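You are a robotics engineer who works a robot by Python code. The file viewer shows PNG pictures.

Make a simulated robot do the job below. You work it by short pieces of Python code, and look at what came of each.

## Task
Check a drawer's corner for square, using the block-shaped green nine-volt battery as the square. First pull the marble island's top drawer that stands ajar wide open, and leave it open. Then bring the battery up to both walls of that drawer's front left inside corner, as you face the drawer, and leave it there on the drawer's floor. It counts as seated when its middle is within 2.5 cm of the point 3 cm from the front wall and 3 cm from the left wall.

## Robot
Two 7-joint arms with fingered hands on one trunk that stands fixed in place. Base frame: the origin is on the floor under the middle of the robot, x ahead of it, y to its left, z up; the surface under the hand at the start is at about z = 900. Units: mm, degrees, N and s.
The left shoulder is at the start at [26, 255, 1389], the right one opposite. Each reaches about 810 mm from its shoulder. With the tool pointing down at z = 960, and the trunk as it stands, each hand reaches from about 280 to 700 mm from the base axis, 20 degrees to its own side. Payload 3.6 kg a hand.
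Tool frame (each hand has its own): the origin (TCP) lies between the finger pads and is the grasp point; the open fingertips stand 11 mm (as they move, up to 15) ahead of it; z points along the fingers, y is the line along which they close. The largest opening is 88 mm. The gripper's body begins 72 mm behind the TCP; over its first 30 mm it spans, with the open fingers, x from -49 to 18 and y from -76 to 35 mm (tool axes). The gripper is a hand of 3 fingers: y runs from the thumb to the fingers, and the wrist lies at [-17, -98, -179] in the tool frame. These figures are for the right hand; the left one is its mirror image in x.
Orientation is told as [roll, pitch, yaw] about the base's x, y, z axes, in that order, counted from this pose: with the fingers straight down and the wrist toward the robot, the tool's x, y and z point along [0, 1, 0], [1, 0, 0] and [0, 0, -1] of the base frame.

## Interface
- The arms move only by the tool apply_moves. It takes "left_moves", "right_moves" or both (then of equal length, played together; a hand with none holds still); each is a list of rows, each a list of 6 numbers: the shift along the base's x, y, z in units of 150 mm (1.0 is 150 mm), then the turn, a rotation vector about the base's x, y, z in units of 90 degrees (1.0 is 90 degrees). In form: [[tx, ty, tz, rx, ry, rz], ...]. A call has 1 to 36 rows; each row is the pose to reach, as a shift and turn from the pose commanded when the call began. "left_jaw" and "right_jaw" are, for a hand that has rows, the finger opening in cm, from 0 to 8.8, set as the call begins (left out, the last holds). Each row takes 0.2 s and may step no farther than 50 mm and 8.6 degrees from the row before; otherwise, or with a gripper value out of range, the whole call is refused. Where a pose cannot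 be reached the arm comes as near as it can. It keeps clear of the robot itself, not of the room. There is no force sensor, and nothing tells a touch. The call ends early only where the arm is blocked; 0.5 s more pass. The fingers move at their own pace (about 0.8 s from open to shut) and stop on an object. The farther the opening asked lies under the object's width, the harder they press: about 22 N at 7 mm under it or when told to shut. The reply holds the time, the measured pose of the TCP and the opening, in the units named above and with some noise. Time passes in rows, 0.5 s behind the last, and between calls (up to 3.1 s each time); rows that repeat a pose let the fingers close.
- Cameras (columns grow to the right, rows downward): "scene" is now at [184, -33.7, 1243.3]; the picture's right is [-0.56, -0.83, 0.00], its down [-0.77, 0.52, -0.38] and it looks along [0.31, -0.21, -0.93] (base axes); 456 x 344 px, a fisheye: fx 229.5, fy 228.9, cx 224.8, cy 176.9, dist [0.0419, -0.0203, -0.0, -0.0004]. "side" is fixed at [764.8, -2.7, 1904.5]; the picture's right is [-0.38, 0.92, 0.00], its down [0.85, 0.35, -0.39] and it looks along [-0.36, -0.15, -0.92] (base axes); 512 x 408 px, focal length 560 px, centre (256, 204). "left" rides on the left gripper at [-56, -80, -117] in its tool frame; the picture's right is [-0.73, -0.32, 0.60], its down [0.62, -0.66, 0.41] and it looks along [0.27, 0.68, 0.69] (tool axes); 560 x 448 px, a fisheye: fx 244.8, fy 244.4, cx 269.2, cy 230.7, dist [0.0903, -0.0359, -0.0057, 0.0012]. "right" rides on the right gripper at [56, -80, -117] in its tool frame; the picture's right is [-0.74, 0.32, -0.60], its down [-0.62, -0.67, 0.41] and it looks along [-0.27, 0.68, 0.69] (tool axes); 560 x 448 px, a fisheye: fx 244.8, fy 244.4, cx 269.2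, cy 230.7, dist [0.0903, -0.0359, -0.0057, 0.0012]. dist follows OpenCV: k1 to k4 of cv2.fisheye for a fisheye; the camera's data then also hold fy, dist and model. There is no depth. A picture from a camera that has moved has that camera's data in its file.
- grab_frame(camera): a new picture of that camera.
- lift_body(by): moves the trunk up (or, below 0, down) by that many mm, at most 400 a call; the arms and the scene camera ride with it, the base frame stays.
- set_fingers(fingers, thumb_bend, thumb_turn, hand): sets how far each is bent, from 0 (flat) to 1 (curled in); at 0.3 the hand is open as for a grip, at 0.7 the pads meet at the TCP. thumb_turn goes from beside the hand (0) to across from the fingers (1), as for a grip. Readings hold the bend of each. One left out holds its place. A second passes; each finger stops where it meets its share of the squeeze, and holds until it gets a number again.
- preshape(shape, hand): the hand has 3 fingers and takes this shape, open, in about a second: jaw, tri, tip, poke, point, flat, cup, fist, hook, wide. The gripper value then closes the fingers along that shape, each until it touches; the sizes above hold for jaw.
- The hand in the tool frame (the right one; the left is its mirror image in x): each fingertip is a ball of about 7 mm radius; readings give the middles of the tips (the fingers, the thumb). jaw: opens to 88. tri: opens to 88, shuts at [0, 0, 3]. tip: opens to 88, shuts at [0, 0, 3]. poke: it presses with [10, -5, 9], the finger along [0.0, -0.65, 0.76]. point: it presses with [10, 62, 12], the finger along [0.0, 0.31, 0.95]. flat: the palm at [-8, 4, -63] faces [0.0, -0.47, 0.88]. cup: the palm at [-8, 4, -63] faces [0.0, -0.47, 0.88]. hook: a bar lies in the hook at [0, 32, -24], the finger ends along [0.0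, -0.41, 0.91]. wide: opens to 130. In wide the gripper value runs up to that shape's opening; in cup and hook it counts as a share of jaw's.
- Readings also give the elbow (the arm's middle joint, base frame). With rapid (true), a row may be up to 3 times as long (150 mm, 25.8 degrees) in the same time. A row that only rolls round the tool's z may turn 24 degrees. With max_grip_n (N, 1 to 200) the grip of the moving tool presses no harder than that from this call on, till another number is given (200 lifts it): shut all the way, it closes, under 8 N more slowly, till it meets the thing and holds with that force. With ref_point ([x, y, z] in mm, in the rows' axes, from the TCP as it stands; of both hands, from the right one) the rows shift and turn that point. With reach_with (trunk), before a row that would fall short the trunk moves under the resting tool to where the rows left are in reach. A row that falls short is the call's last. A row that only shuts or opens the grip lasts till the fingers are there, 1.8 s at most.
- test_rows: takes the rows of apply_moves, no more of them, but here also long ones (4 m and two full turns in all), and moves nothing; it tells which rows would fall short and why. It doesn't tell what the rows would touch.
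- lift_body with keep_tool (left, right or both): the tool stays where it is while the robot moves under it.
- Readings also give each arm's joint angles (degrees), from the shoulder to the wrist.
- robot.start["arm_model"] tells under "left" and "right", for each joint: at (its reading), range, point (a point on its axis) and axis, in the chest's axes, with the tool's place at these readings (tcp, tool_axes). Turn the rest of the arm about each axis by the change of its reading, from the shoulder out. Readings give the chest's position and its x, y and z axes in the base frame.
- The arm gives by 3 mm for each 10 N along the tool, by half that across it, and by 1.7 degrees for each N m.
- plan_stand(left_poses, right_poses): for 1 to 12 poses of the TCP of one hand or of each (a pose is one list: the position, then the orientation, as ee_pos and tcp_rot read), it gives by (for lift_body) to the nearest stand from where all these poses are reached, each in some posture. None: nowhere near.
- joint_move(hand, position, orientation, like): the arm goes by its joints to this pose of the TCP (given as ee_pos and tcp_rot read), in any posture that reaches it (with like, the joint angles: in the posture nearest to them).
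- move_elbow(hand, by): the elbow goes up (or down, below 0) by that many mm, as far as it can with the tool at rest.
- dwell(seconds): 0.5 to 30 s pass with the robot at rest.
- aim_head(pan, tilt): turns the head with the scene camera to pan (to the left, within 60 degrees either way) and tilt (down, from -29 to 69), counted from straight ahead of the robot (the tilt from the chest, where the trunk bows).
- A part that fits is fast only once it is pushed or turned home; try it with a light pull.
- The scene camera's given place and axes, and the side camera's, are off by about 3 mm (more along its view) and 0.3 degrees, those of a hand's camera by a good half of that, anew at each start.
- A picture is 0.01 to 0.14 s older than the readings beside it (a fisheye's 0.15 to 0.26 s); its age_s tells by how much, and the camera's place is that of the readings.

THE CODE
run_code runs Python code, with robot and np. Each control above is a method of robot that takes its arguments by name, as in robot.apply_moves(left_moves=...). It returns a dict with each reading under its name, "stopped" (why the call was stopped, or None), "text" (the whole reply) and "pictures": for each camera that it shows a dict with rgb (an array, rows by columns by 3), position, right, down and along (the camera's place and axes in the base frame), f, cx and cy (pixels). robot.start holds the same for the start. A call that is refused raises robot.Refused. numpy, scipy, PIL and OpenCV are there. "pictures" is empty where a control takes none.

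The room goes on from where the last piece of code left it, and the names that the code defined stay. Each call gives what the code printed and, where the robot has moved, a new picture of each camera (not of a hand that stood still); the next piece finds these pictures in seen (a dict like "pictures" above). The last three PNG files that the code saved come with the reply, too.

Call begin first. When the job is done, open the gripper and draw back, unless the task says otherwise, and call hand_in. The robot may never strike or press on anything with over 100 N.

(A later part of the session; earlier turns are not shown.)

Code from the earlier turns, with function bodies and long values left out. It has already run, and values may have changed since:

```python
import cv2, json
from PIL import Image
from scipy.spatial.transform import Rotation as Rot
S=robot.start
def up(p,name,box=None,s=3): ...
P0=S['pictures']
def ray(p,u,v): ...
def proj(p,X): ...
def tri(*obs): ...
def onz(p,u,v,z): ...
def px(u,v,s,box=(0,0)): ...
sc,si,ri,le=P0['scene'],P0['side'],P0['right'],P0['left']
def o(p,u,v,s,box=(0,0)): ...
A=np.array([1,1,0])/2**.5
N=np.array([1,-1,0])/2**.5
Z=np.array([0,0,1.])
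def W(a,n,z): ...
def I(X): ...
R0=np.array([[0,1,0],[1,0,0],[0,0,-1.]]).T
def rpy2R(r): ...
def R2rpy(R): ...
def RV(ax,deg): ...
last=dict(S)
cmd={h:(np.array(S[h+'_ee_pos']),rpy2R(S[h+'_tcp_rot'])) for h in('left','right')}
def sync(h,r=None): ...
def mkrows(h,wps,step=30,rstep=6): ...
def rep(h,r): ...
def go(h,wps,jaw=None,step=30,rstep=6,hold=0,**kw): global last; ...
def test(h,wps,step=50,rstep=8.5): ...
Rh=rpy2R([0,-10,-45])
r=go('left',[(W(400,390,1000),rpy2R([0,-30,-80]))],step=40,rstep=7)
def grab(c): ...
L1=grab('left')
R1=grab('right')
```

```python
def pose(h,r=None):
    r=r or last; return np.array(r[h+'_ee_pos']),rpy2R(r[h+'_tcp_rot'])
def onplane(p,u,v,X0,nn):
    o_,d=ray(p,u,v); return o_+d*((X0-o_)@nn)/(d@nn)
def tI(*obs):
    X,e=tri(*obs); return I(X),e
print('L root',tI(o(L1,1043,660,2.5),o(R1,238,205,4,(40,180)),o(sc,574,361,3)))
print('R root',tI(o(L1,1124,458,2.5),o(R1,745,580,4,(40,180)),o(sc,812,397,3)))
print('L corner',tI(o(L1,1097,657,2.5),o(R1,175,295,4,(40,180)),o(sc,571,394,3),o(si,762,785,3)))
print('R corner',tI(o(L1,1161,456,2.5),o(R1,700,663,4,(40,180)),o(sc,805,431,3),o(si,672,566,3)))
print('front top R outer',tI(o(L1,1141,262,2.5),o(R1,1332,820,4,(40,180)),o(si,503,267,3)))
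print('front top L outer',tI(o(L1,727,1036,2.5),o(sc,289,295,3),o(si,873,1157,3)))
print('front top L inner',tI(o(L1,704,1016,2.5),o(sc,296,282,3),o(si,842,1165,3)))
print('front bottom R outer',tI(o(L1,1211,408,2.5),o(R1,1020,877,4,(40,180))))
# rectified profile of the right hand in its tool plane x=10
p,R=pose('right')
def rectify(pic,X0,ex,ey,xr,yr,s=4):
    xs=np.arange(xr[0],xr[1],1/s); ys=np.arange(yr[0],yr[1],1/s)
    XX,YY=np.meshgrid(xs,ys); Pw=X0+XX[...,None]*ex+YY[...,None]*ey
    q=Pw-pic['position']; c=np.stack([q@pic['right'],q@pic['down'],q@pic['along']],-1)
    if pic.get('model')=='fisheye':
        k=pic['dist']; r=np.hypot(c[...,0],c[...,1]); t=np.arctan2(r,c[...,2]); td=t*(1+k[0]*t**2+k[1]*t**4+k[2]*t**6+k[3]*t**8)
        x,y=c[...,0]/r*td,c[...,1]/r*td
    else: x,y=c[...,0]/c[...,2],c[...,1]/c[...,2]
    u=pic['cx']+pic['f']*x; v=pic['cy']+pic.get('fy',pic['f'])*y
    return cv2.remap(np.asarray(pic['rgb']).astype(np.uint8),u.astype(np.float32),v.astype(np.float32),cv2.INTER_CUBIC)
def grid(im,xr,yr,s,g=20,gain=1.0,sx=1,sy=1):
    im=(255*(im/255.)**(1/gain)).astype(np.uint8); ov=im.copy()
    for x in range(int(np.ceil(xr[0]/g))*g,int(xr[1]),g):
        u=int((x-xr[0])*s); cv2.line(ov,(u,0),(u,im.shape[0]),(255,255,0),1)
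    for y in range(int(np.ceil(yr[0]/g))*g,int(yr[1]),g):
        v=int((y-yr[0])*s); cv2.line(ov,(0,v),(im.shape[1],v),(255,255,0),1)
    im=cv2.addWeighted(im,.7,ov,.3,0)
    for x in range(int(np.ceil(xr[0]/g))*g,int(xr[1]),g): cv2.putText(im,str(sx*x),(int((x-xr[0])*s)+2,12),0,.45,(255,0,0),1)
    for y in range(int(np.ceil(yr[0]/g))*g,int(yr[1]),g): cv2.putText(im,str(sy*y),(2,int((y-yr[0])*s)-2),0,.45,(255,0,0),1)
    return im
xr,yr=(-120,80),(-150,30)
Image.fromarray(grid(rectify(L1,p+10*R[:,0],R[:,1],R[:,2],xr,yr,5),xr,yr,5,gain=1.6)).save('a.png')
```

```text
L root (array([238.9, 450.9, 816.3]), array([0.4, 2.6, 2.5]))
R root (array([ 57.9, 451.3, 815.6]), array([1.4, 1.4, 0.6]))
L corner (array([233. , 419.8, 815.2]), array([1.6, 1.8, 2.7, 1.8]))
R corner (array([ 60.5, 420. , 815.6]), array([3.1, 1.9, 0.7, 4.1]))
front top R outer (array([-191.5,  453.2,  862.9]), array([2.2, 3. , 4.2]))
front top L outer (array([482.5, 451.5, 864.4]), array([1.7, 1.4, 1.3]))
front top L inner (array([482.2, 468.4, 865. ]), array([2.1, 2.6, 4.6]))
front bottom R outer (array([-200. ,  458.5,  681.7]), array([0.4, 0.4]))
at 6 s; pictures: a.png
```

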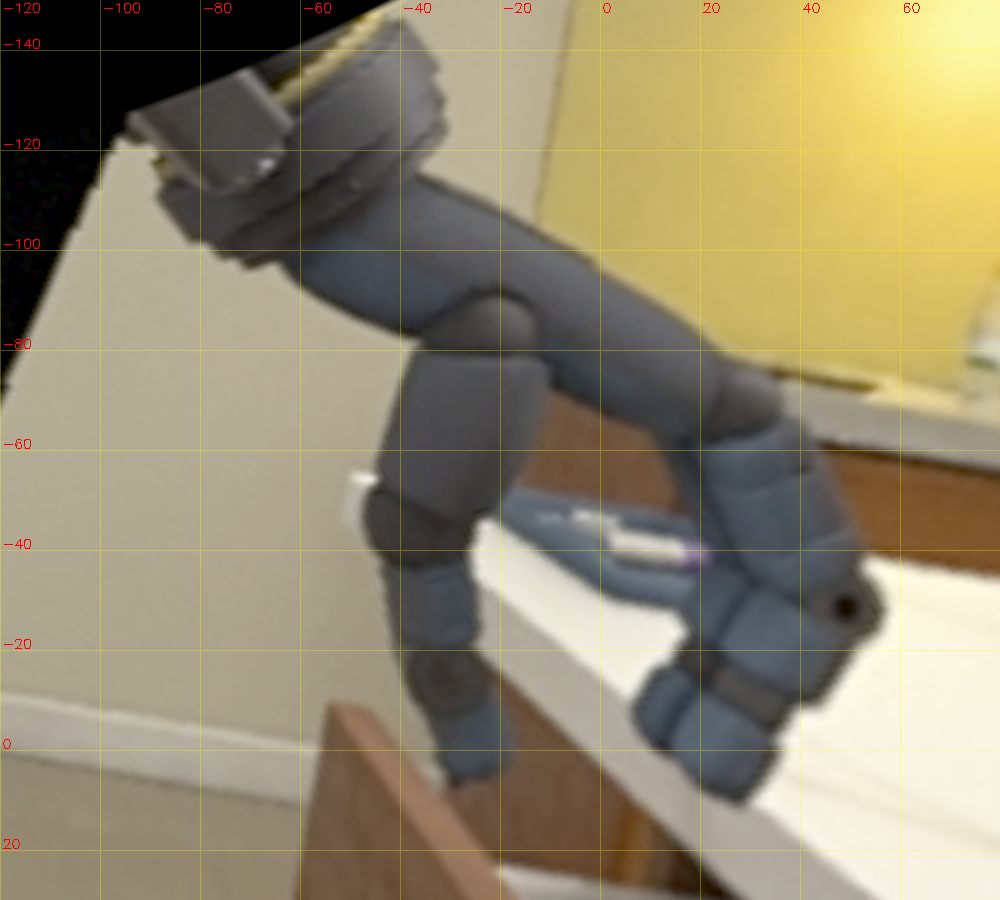

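```python
for a in (95,140,195):
  for pit in (-30,):
    Q=rpy2R([0,pit,-45]); print('right',a,pit)
    test('right',[(W(a,416,900),Q),(W(a,416,816),Q),(W(a,156,816),Q)],step=20)
for a in (200,):
  for pit in (-30,-35):
    for nmin in (300,250,200,170):
        r=robot.plan_stand(left_poses=[list(map(float,W(a,n,816)))+[0,pit,-45] for n in (416,350,nmin)]); print('left',a,pit,nmin,r['text'])
for a in (95,):
  for pit in (-30,):
    for nmin in (300,250,220,200,170):
        r=robot.plan_stand(right_poses=[list(map(float,W(a,n,816)))+[0,pit,-45] for n in (416,350,nmin)]); print('right',a,pit,nmin,r['text'])
si1=grab('side'); up(si1,'a.png',box=(240,60,460,320),s=5)
up(P0['left'],'b.png',box=(380,330,560,448),s=6)
```

```text
right 95 -30
22 rows: right hand would fall short: row 19, 20, 21, 22 (row 19: the arm would meet the robot's body; short by 10.0 mm and 0.0 degrees; no clear posture reaches the last pose from here; it does with the tool turned by [21.0, 21.0, 0.0] degrees about the base axes; with reach_with the robot looks for a place from which the rows are in reach)
right fingertips at the last pose, as now bent (base frame): [[198.0, -51.0, 826.0], [184.0, -65.0, 826.0], [163.0, -30.0, 803.0]]
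right 140 -30
22 rows: right hand would fall short: row 18, 19, 20, 21, 22 (row 18: the arm would meet the robot's body; short by 20.0 mm and 0.0 degrees; no clear posture reaches the last pose from here; it does with the tool turned by [21.0, 21.0, 0.0] degrees about the base axes; with reach_with the robot looks for a place from which the rows are in reach)
right fingertips at the last pose, as now bent (base frame): [[230.0, -19.0, 826.0], [215.0, -33.0, 826.0], [195.0, 2.0, 803.0]]
right 195 -30
24 rows: right hand would fall short: row 16, 17, 18, 19, 20, 21, 22, 23, 24 (row 16: the arm would meet the robot's body; short by 10.0 mm and 0.0 degrees; no clear posture reaches the last pose from here; with reach_with the robot looks for a place from which the rows are in reach)
right fingertips at the last pose, as now bent (base frame): [[268.0, 20.0, 826.0], [254.0, 6.0, 826.0], [234.0, 41.0, 803.0]]
left 200 -30 300 by: -100.0
left 200 -30 250 by: -100.0
left 200 -30 200 by: -100.0
left 200 -30 170 by: -100.0
left 200 -35 300 by: -200.0
left 200 -35 250 by: -200.0
left 200 -35 200 by: -200.0
left 200 -35 170 by: -200.0
right 95 -30 300 by: -100.0
right 95 -30 250 by: None
right 95 -30 220 by: None
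right 95 -30 200 by: None
right 95 -30 170 by: None
at 6 s; pictures: scene, side, a.png, b.png
```

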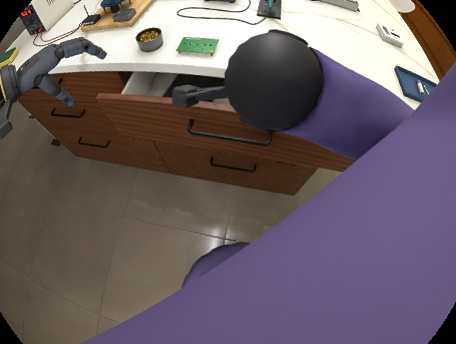

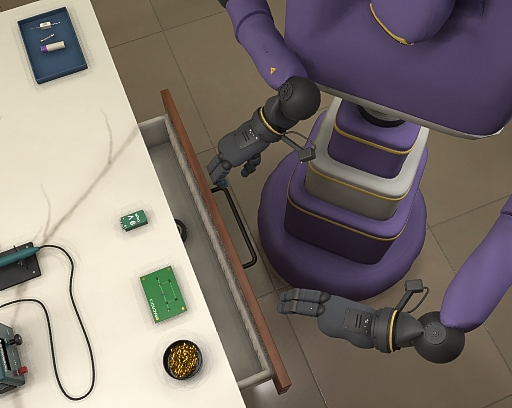

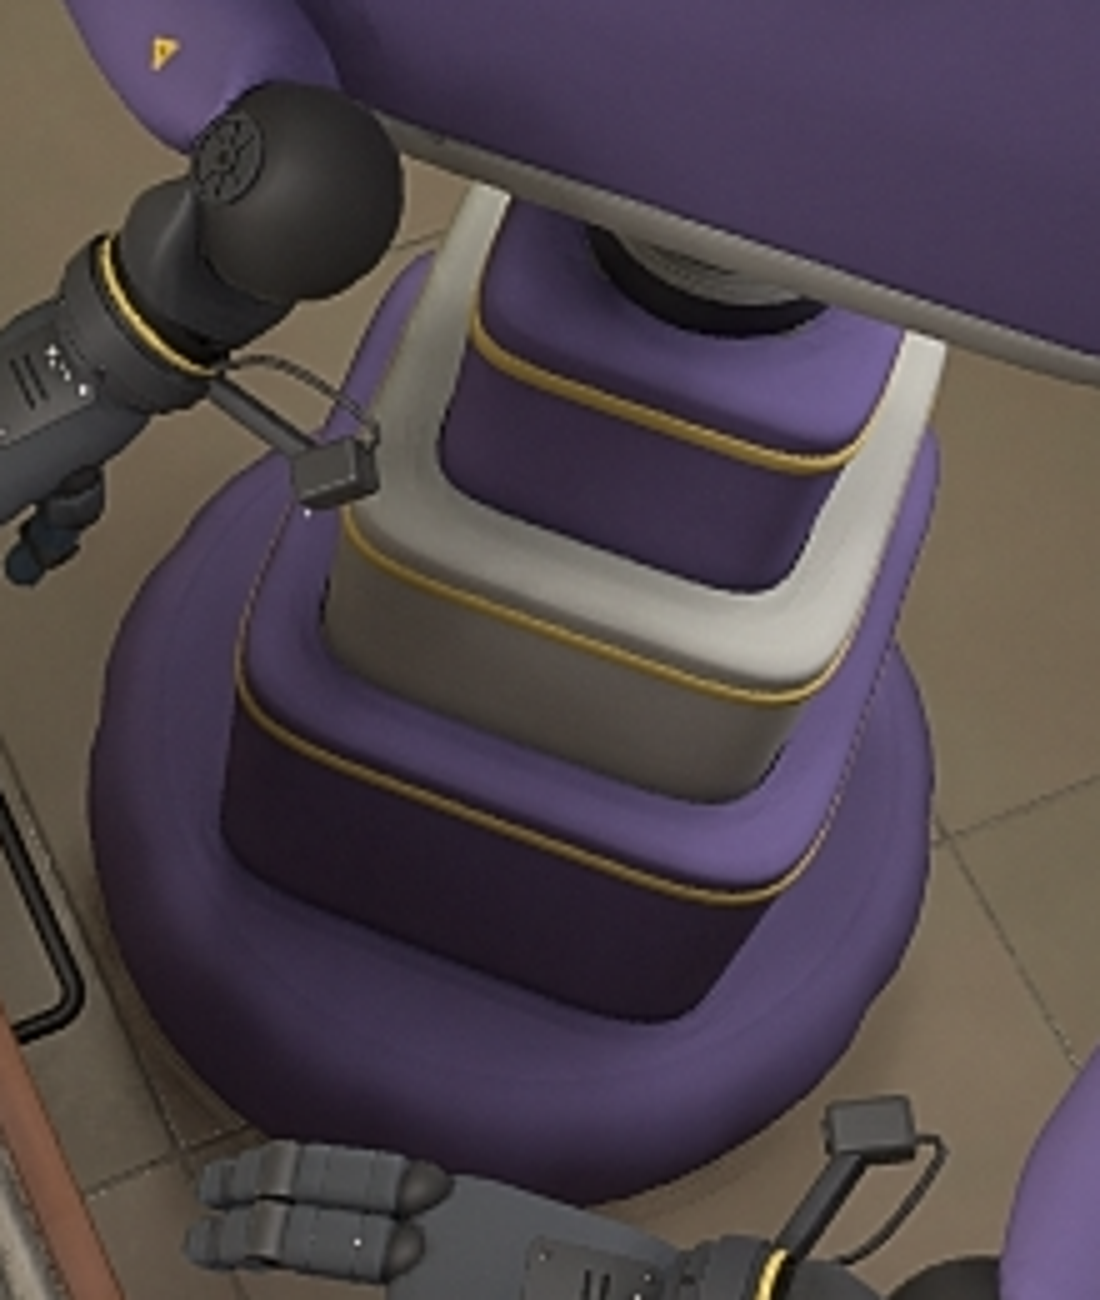

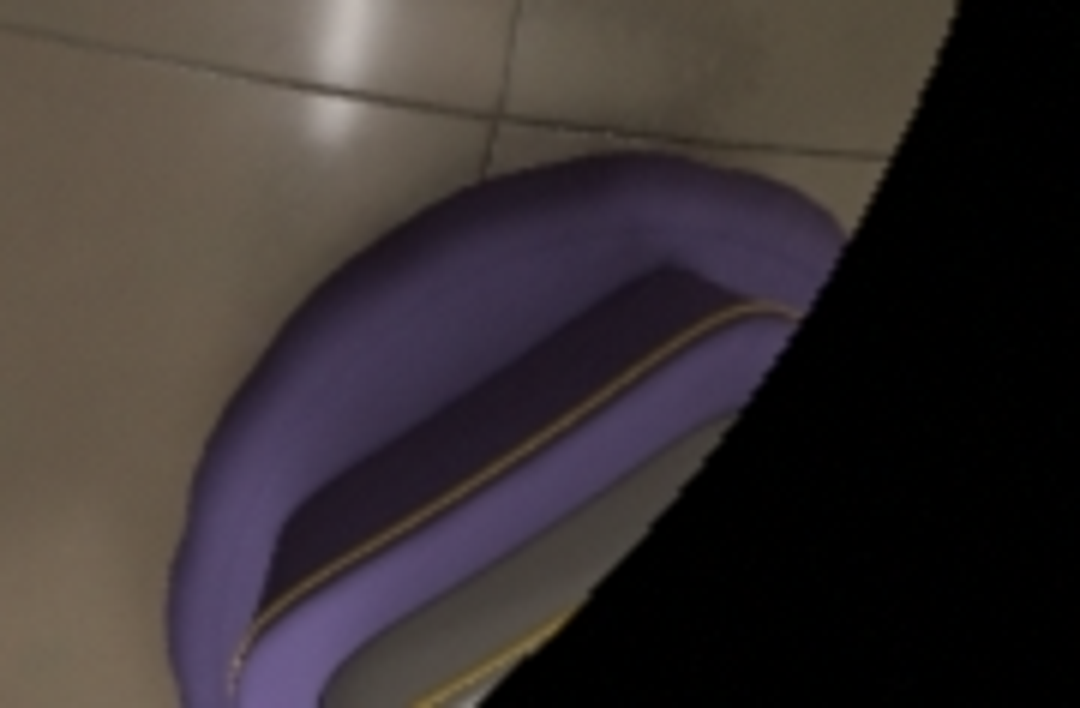

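```python
def xz(o1,o2):
    (a,d),(b,e)=ray(*o1),ray(*o2)
    t=np.linalg.solve(np.array([[d[0],-e[0]],[d[2],-e[2]]]),(b-a)[[0,2]]); return a+t[0]*d,b+t[1]*e
b1=xz(o(si1,500,820,5,(240,60)),o(le,500,465,6,(380,330)));print(b1)
b2=xz(o(si1,570,625,5,(240,60)),o(le,500,650,6,(380,330)));print(b2)
for uv in[(240,690),(275,735),(260,580)]: print(I(onz(*o(si1,*uv,5,(240,60)),b1[0][2])))
for uv in[(345,520),(375,555)]: print(I(onz(*o(si1,*uv,5,(240,60)),b2[0][2])))
z3=2*b2[0][2]-b1[0][2]
for uv in[(475,320),(490,350),(850,455)]: print(I(onz(*o(si1,*uv,5,(240,60)),z3)))
test('right',[(W(-20,460,1120),rpy2R([0,0,10]))])
Ql=rpy2R([0,-32,-45])
test('left',[(W(200,400,1050),Ql)])
```

```text
(array([176.5,   1.4, 473.7]), array([176.5,  -0.2, 473.7]))
(array([163.3,  -1. , 699.3]), array([163.3,  20. , 699.3]))
[  0.6 223.6 473.7]
[ 32.8 216.7 473.7]
[-57.1 185.8 473.7]
[ 23.3 191.3 699.3]
[ 45.9 185.8 699.3]
[ 57.9 171.  924.8]
[ 72.8 171.4 924.8]
[170.3  60.9 924.8]
7 rows: right hand would fall short: row 6, 7 (row 6: joint 4 at its end (1 is at the shoulder); short by 31.0 mm and 8.0 degrees; the last pose is in reach with the trunk moved by 50.0 mm; with reach_with the robot looks for a place from which the rows are in reach)
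right fingertips at the last pose, as now bent (base frame): [[330.0, -326.0, 1118.0], [333.0, -345.0, 1118.0], [287.0, -343.0, 1118.0]]
5 rows: every row is in reach
left fingertips at the last pose, as now bent (base frame): [[448.0, -179.0, 1077.0], [462.0, -165.0, 1077.0], [393.0, -110.0, 1024.0]]
at 6 s; pictures: scene, side
```

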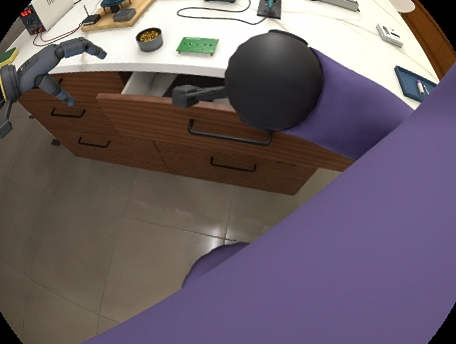

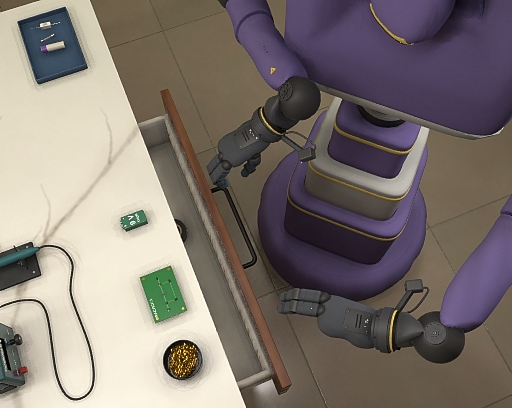

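```python
r=test('right',[(W(60,440,1020),rpy2R([0,-10,-20])),(W(0,520,1110),rpy2R([0,-15,15]))])
if 'every row' in r['text']:
    go('right',[(W(60,440,1020),rpy2R([0,-10,-20])),(W(0,520,1110),rpy2R([0,-15,15]))],step=40,rstep=7)
    go('left',[(W(330,380,1100),Ql)],step=40,rstep=7,jaw=2.6)
```

```text
8 rows: every row is in reach
right fingertips at the last pose, as now bent (base frame): [[385.0, -352.0, 1114.0], [390.0, -372.0, 1114.0], [346.0, -373.0, 1102.0]]
right pos [ 367.6 -368.1 1111.9] anz [  -0.4  520.2 1111.9] rpy [0.1, -14.9, 14.9] w 30.6 err(anz) [-0.4  0.2  1.9] rerr [ 0.1  0.1 -0.1] J [-9.4, 105.0, -29.4, 133.1, -10.1, -24.8, 102.3] elb [61.2, -560.8, 1447.6] stopped None
left pos [ 501.1  -35.1 1102.7] anz [ 329.5  379.2 1102.7] rpy [-0.3, -31.9, -45.3] w 25.7 err(anz) [-0.5 -0.8  2.7] rerr [-0.1  0.3 -0.5] J [29.6, 13.2, -44.4, 99.9, 25.3, -41.4, 5.6] elb [193.7, 306.1, 1126.2] stopped None
at 11 s; pictures: scene, right, left, side
```

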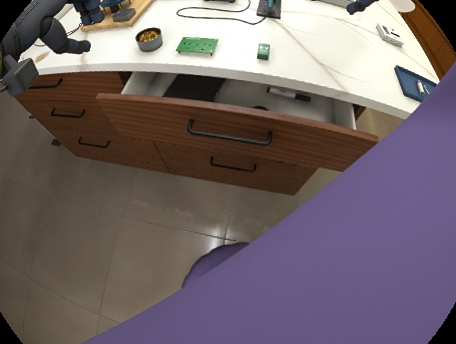

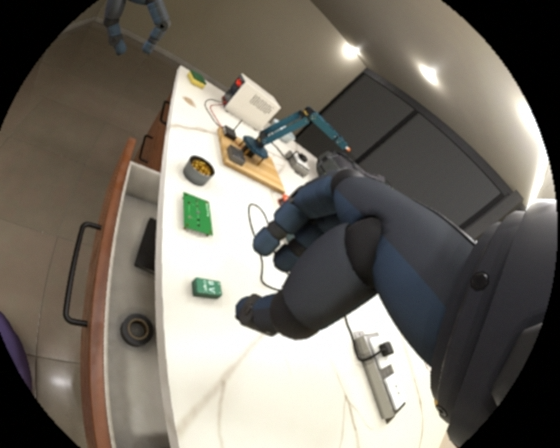

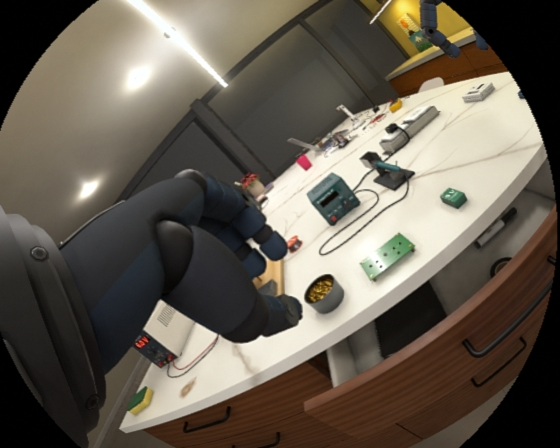

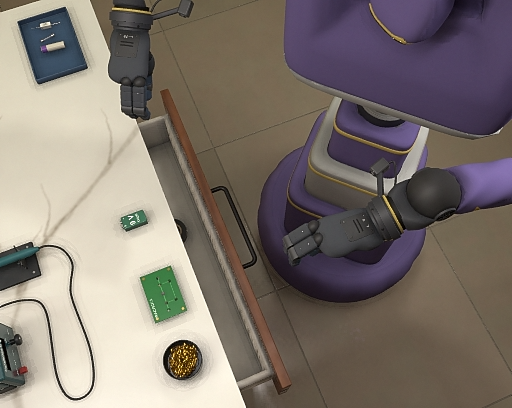

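```python
def lift(by,**kw):
    global last
    r=robot.lift_body(by=by,**kw); last=r
    for h in('left','right'): sync(h); print(h,I(r[h+'_ee_pos']),r[h+'_tcp_rot'])
    print(r['chest position'],r['chest axes'],r['stopped']); return r
lift(-120)
test('left',[(W(195,412,900),Ql),(W(195,416,812),Ql),(W(195,196,812),Ql)],step=20)
```

```text
left [329.6 378.4 983.7] [-0.2, -32.2, -45.2]
right [ -0.7 518.9 992.5] [0.1, -15.0, 14.8]
[24.1, -1.9, 1270.2] [[0.9983, 0.0001, -0.0583], [0.0, 1.0, 0.0011], [0.0583, -0.0011, 0.9983]] None
25 rows: every row is in reach
left fingertips at the last pose, as now bent (base frame): [[283.0, -21.0, 819.0], [297.0, -7.0, 819.0], [265.0, 11.0, 798.0]]
at 13 s; pictures: scene, right, left, side
```

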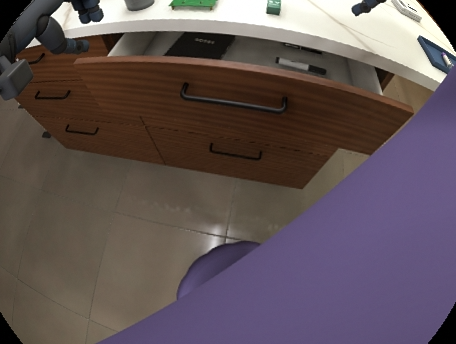

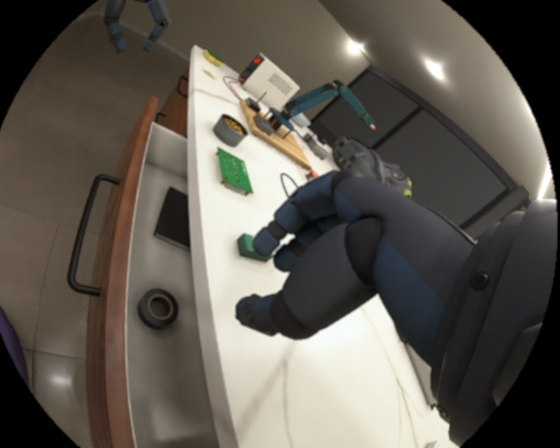

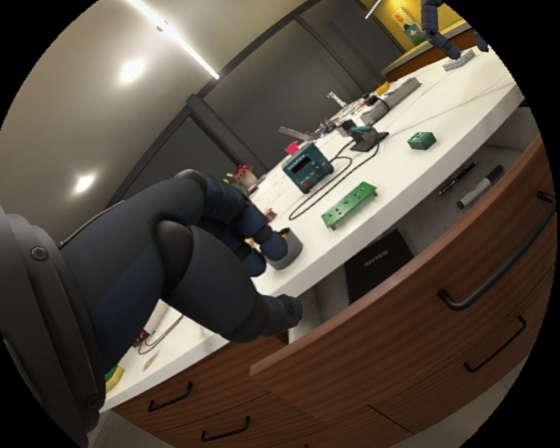

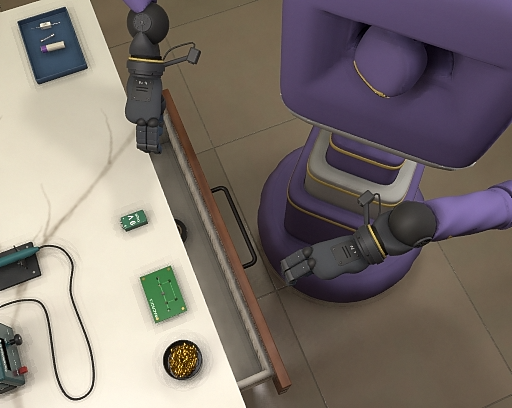

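```python
go('left',[(W(190,405,920),Ql),(W(190,413,845),Ql)],step=20)
def tips(h,r=None):
    r=r or last; p,R=pose(h,r); return np.array([I(p+R@np.array(t)) for t in r[h+'_fingertips']])
print(tips('left'))
L2=grab('left');R2=grab('right');S2=grab('scene');D2=grab('side')
up(R2,'a.png',box=(20,60,200,320),s=5); up(D2,'b.png',box=(190,170,330,310),s=7)
```

```text
left pos [ 427.  -159.2  843.4] anz [189.4 414.5 843.4] rpy [0.0, -31.9, -44.9] w 25.7 err(anz) [-0.6  1.5 -1.6] rerr [0.1 0.1 0.1] J [20.9, -1.8, -58.8, 78.7, -16.4, -23.9, 32.6] elb [149.6, 219.2, 976.7] stopped None
[[179.6 434.1 852.1]
 [199.4 432.6 851. ]
 [188.8 397.7 830.1]]
at 16 s; pictures: scene, left, side, a.png, b.png
```

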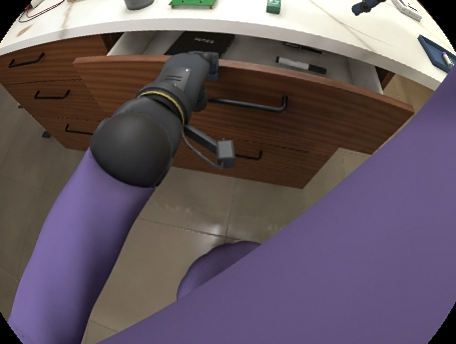

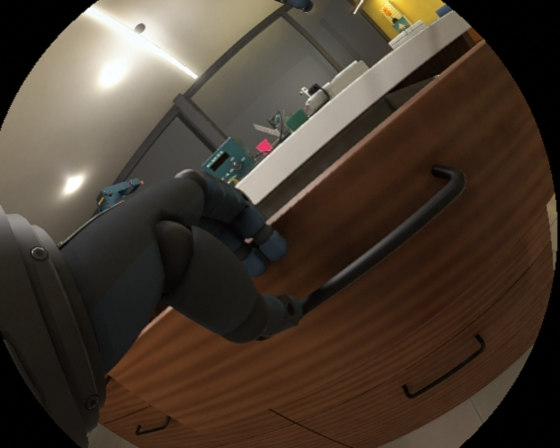

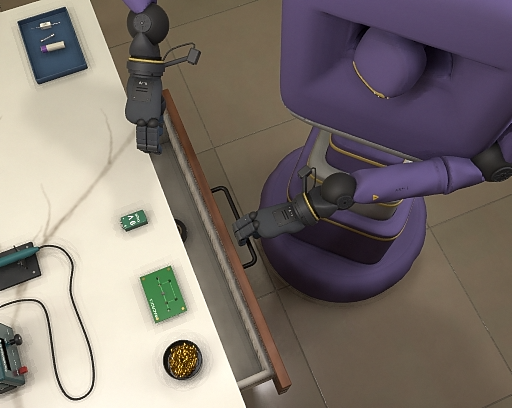

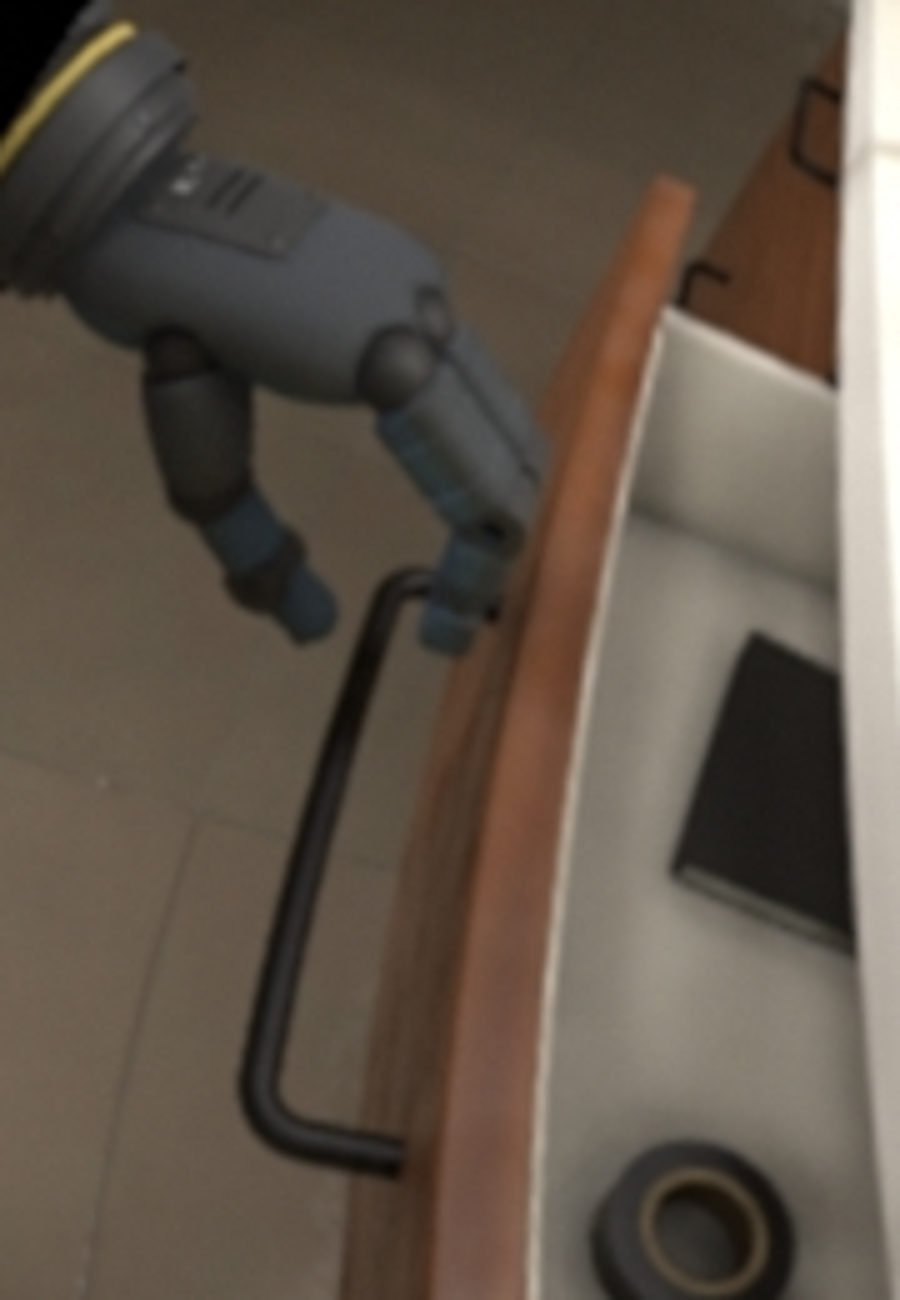

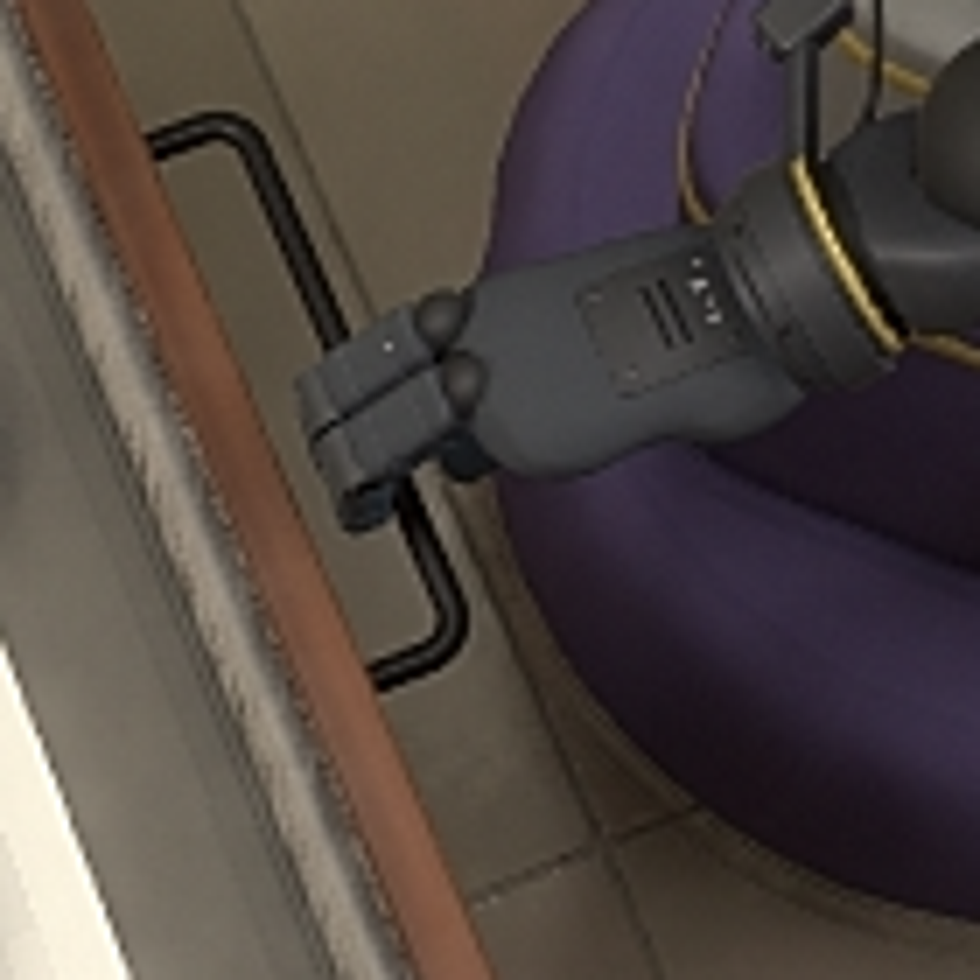

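```python
go('left',[(W(190,413.5,811),Ql)],step=10)
print(tips('left'))
R3=grab('right'); up(R3,'a.png',box=(20,100,200,320),s=5)
go('left',[(W(190,413.5,811),Ql)],jaw=0,hold=4)
print(tips('left'),last['left_bend'])
R4=grab('right'); up(R4,'b.png',box=(20,100,200,320),s=5)
```

```text
left pos [ 427.2 -159.4  809.8] anz [189.4 414.8 809.8] rpy [0.1, -32.0, -45.0] w 25.7 err(anz) [-0.6  1.3 -1.2] rerr [ 0.1 -0.1  0.1] J [21.5, -2.9, -60.3, 70.3, -26.4, -17.8, 43.8] elb [151.4, 214.3, 975.1] stopped None
[[179.6 434.4 818.5]
 [199.4 432.9 817.5]
 [188.9 398.  796.5]]
left pos [ 427.8 -158.1  808. ] anz [190.7 414.3 808. ] rpy [0.2, -31.7, -45.1] w 6.0 err(anz) [ 0.7  0.8 -3. ] rerr [0.3 0.1 0. ] J [21.4, -3.1, -60.2, 69.9, -26.6, -17.7, 43.7] elb [152.7, 212.7, 978.5] stopped None
[[181.2 425.7 811.5]
 [200.3 425.  811.6]
 [189.5 411.5 805.1]] [0.67, 0.72, 1.0]
at 20 s; pictures: scene, left, side, a.png, b.png
```

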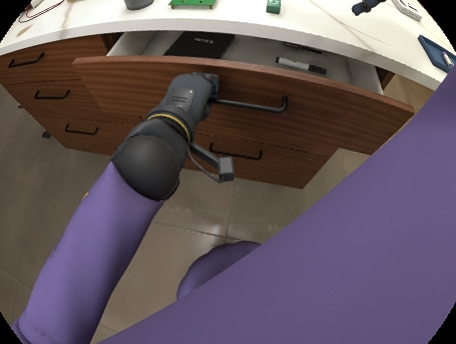

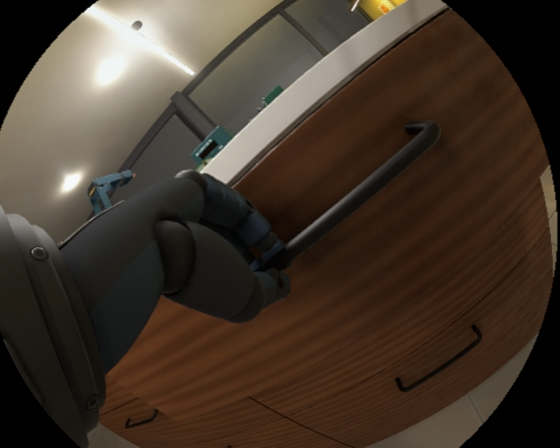

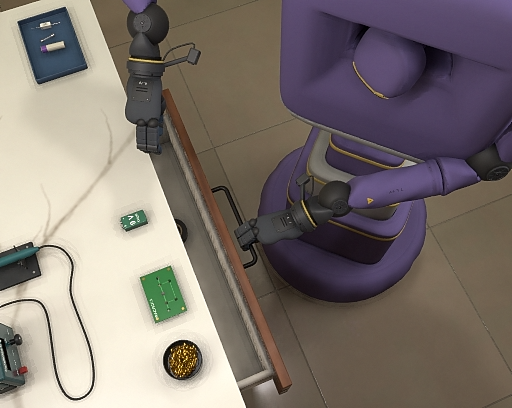

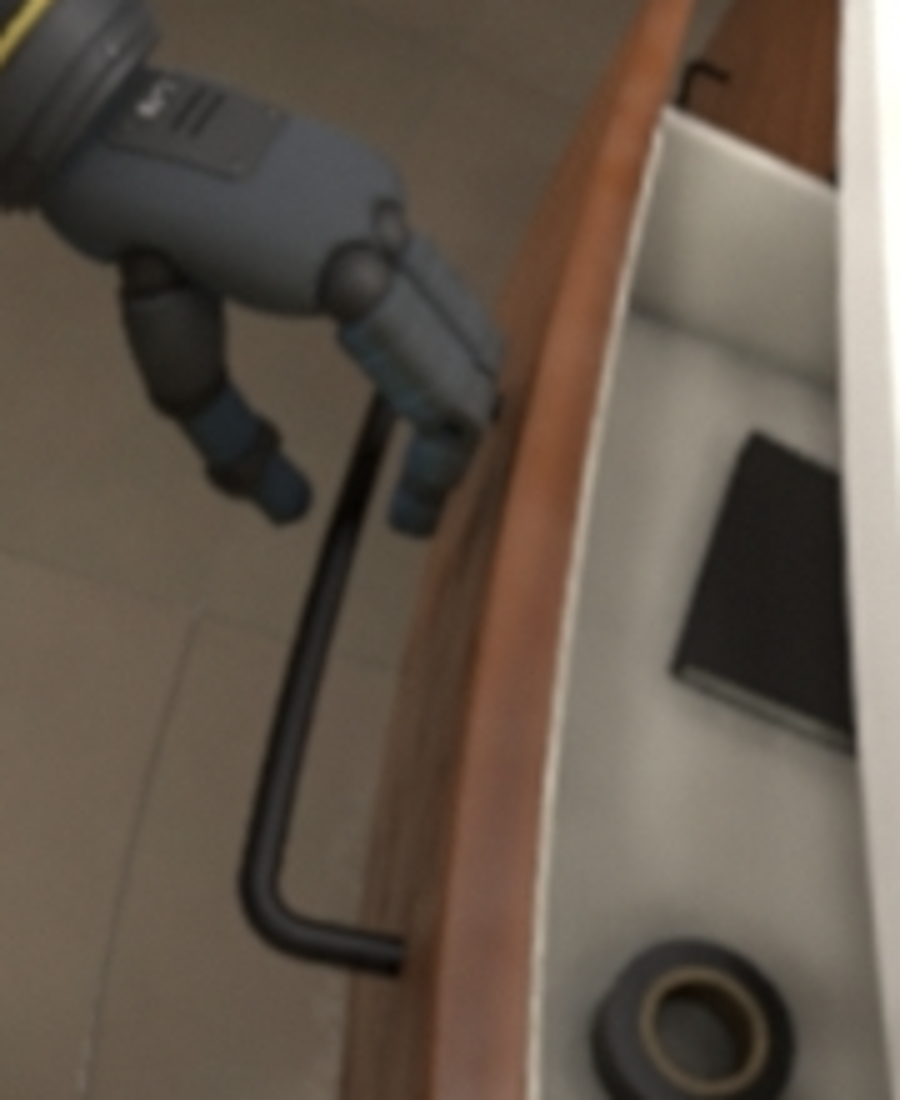

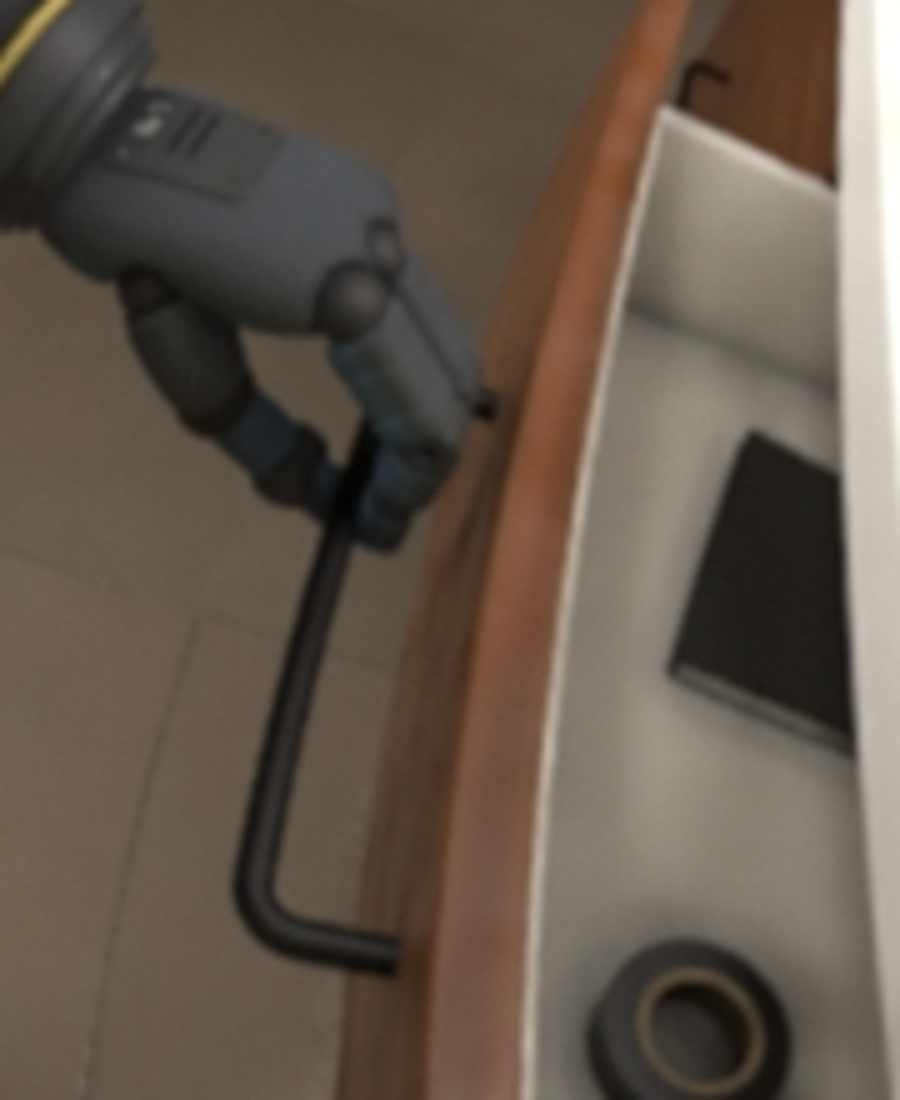

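```python
def pull(n_end,stp=12,lim=4.5):
    while True:
        c=I(cmd['left'][0])
        if c[1]<=n_end+.1: break
        n=max(n_end,c[1]-stp)
        rows,end=mkrows('left',[(W(c[0],n,c[2]),None)],step=4)
        r=robot.apply_moves(left_moves=rows); globals()['last']=r; cmd['left']=end
        e=I(np.array(r['left_ee_pos'])-end[0])
        print(round(n,1),e,r['left_width'],r['left_tcp_rot'],r['left_fingertips'][0],r['stopped'])
        if e[1]>lim or r['stopped'] or r['left_width']>11: break
pull(330)
```

```text
401.5 [-0.6  0.5 -4.2] 5.8 [0.1, -31.7, -45.1] [-9.5, 11.6, 3.0] None
389.5 [-0.3  0.8 -2.8] 5.9 [0.2, -31.7, -45.1] [-9.5, 11.6, 3.0] None
377.5 [-0.   1.  -3.8] 5.8 [0.3, -31.8, -45.0] [-9.5, 11.6, 3.0] None
365.5 [-0.6  1.1 -4.3] 5.8 [0.2, -31.7, -45.0] [-9.5, 11.6, 3.0] None
353.5 [-0.4  0.2 -3.9] 5.1 [0.2, -31.9, -44.9] [-9.5, 11.6, 3.0] None
341.5 [-1.   0.4 -3.5] 5.1 [0.2, -31.9, -44.9] [-9.5, 11.6, 3.0] None
330 [-0.  1. -5.] 5.0 [0.2, -31.9, -44.9] [-9.5, 11.6, 3.0] None
at 27 s; pictures: scene, left, side
```

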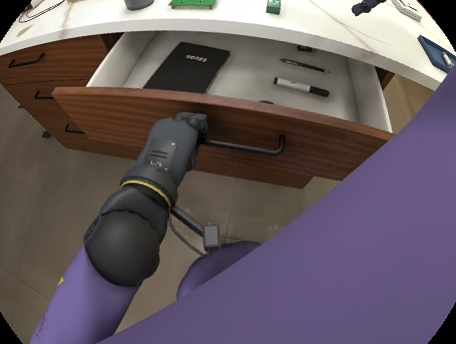

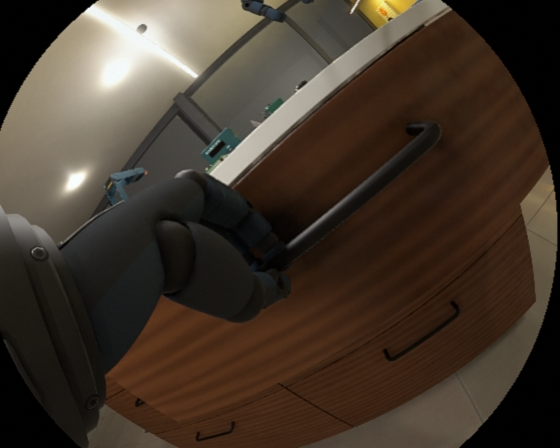

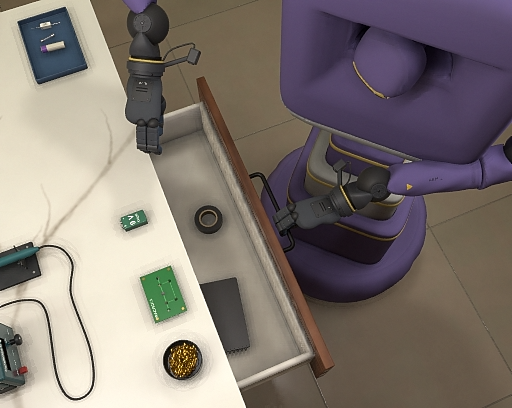

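```python
pull(250,stp=8,lim=3.8)
```

```text
322.0 [ 0.6  1.6 -2.8] 5.0 [0.3, -31.9, -44.9] [-9.7, 10.2, 2.6] None
314.0 [ 0.3  0.6 -2.9] 4.9 [0.3, -31.9, -44.9] [-9.7, 10.2, 2.6] None
306.0 [ 0.4  0.5 -2.8] 4.9 [0.2, -31.9, -44.9] [-9.7, 10.2, 2.6] None
298.0 [-0.8  1.1 -3.5] 4.8 [0.2, -31.9, -44.9] [-9.7, 10.2, 2.6] None
290.0 [-0.4  0.7 -3.7] 4.8 [0.3, -32.0, -44.9] [-9.7, 10.2, 2.6] None
282.0 [ 0.1 -0.6 -3.2] 4.8 [0.2, -32.0, -44.9] [-9.7, 10.2, 2.6] None
274.0 [ 0.4  1.  -3.9] 4.5 [0.2, -31.9, -44.9] [-9.7, 10.2, 2.6] None
266.0 [-0.7  0.4 -3.9] 4.4 [0.2, -31.9, -44.9] [-10.5, 10.1, 1.7] None
258.0 [ 0.1  0.7 -3.8] 4.4 [0.2, -31.9, -44.9] [-10.5, 10.1, 1.7] None
250 [-0.7  0.2 -3.7] 4.4 [0.2, -31.9, -44.9] [-10.5, 10.1, 1.7] None
at 34 s; pictures: scene, left, side
```

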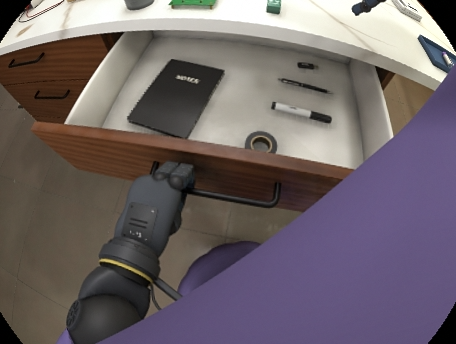

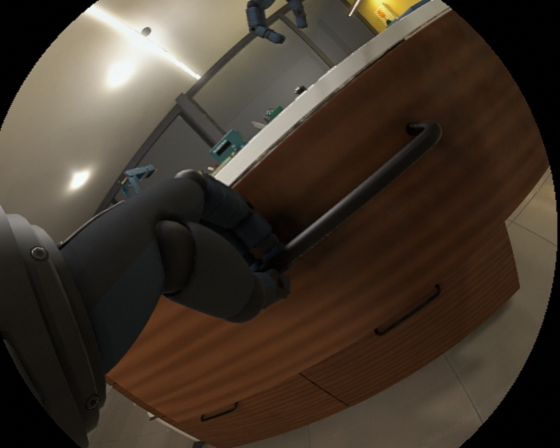

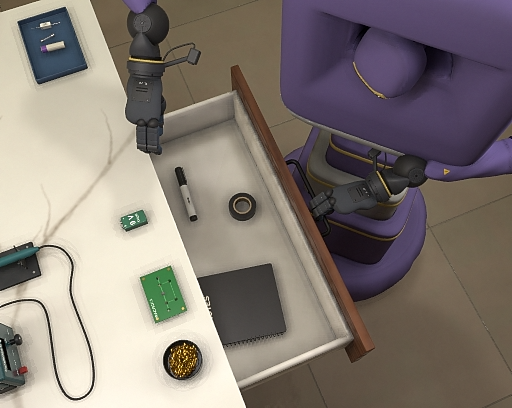

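```python
pull(214,stp=6,lim=3.3)
```

```text
244.0 [ 0.6  1.6 -3.7] 4.4 [0.3, -31.9, -44.9] [-10.5, 10.1, 1.7] None
238.0 [-0.6  0.2 -4.5] 4.5 [0.2, -31.9, -44.9] [-10.5, 10.1, 1.7] None
232.0 [-0.   0.4 -3.8] 4.5 [0.2, -31.9, -44.9] [-10.5, 10.1, 1.7] None
226.0 [-0.4  0.3 -4.3] 4.5 [0.2, -31.9, -44.9] [-9.4, 9.3, 2.0] None
220.0 [-1.3  1.  -3.8] 4.5 [0.1, -31.8, -45.2] [-9.4, 9.3, 2.0] None
214 [-0.4  1.1 -4.7] 4.6 [0.1, -31.8, -45.1] [-9.4, 9.3, 2.0] None
at 38 s; pictures: scene, left, side
```

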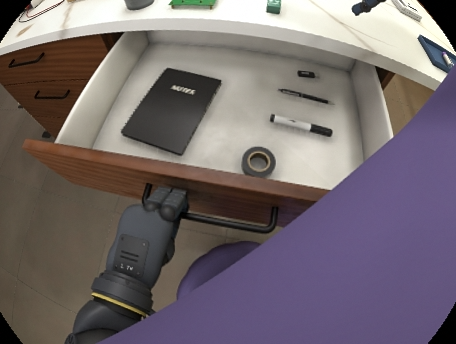

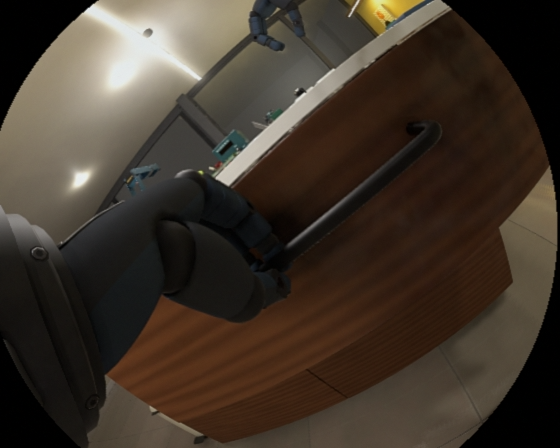

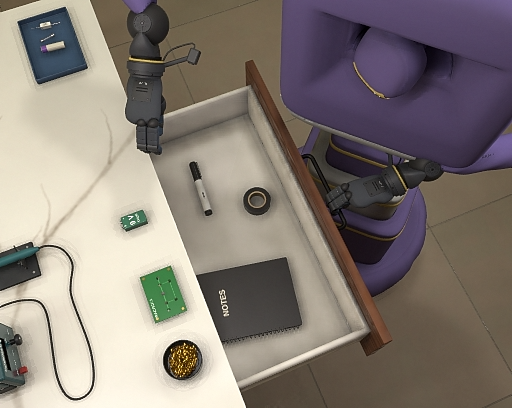

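```python
S5=grab('scene');R5=grab('right');D5=grab('side')
up(S5,'a.png',box=(0,0,456,260),s=3.5); up(R5,'b.png',box=(0,40,280,448),s=3.5); up(D5,'c.png',box=(150,50,450,400),s=4)
print(last['left_joint angles'],last['chest position'])
r=test('left',[(W(190,170,811),None)],step=5)
```

```text
[-2.6, 24.9, -58.4, 107.0, -38.2, -20.3, 49.6] [25.5, -1.5, 1267.8]
9 rows: every row is in reach
left fingertips at the last pose, as now bent (base frame): [[254.0, 1.0, 813.0], [268.0, 15.0, 813.0], [252.0, 16.0, 807.0]]
at 38 s; pictures: scene, side, a.png, b.png, c.png
```

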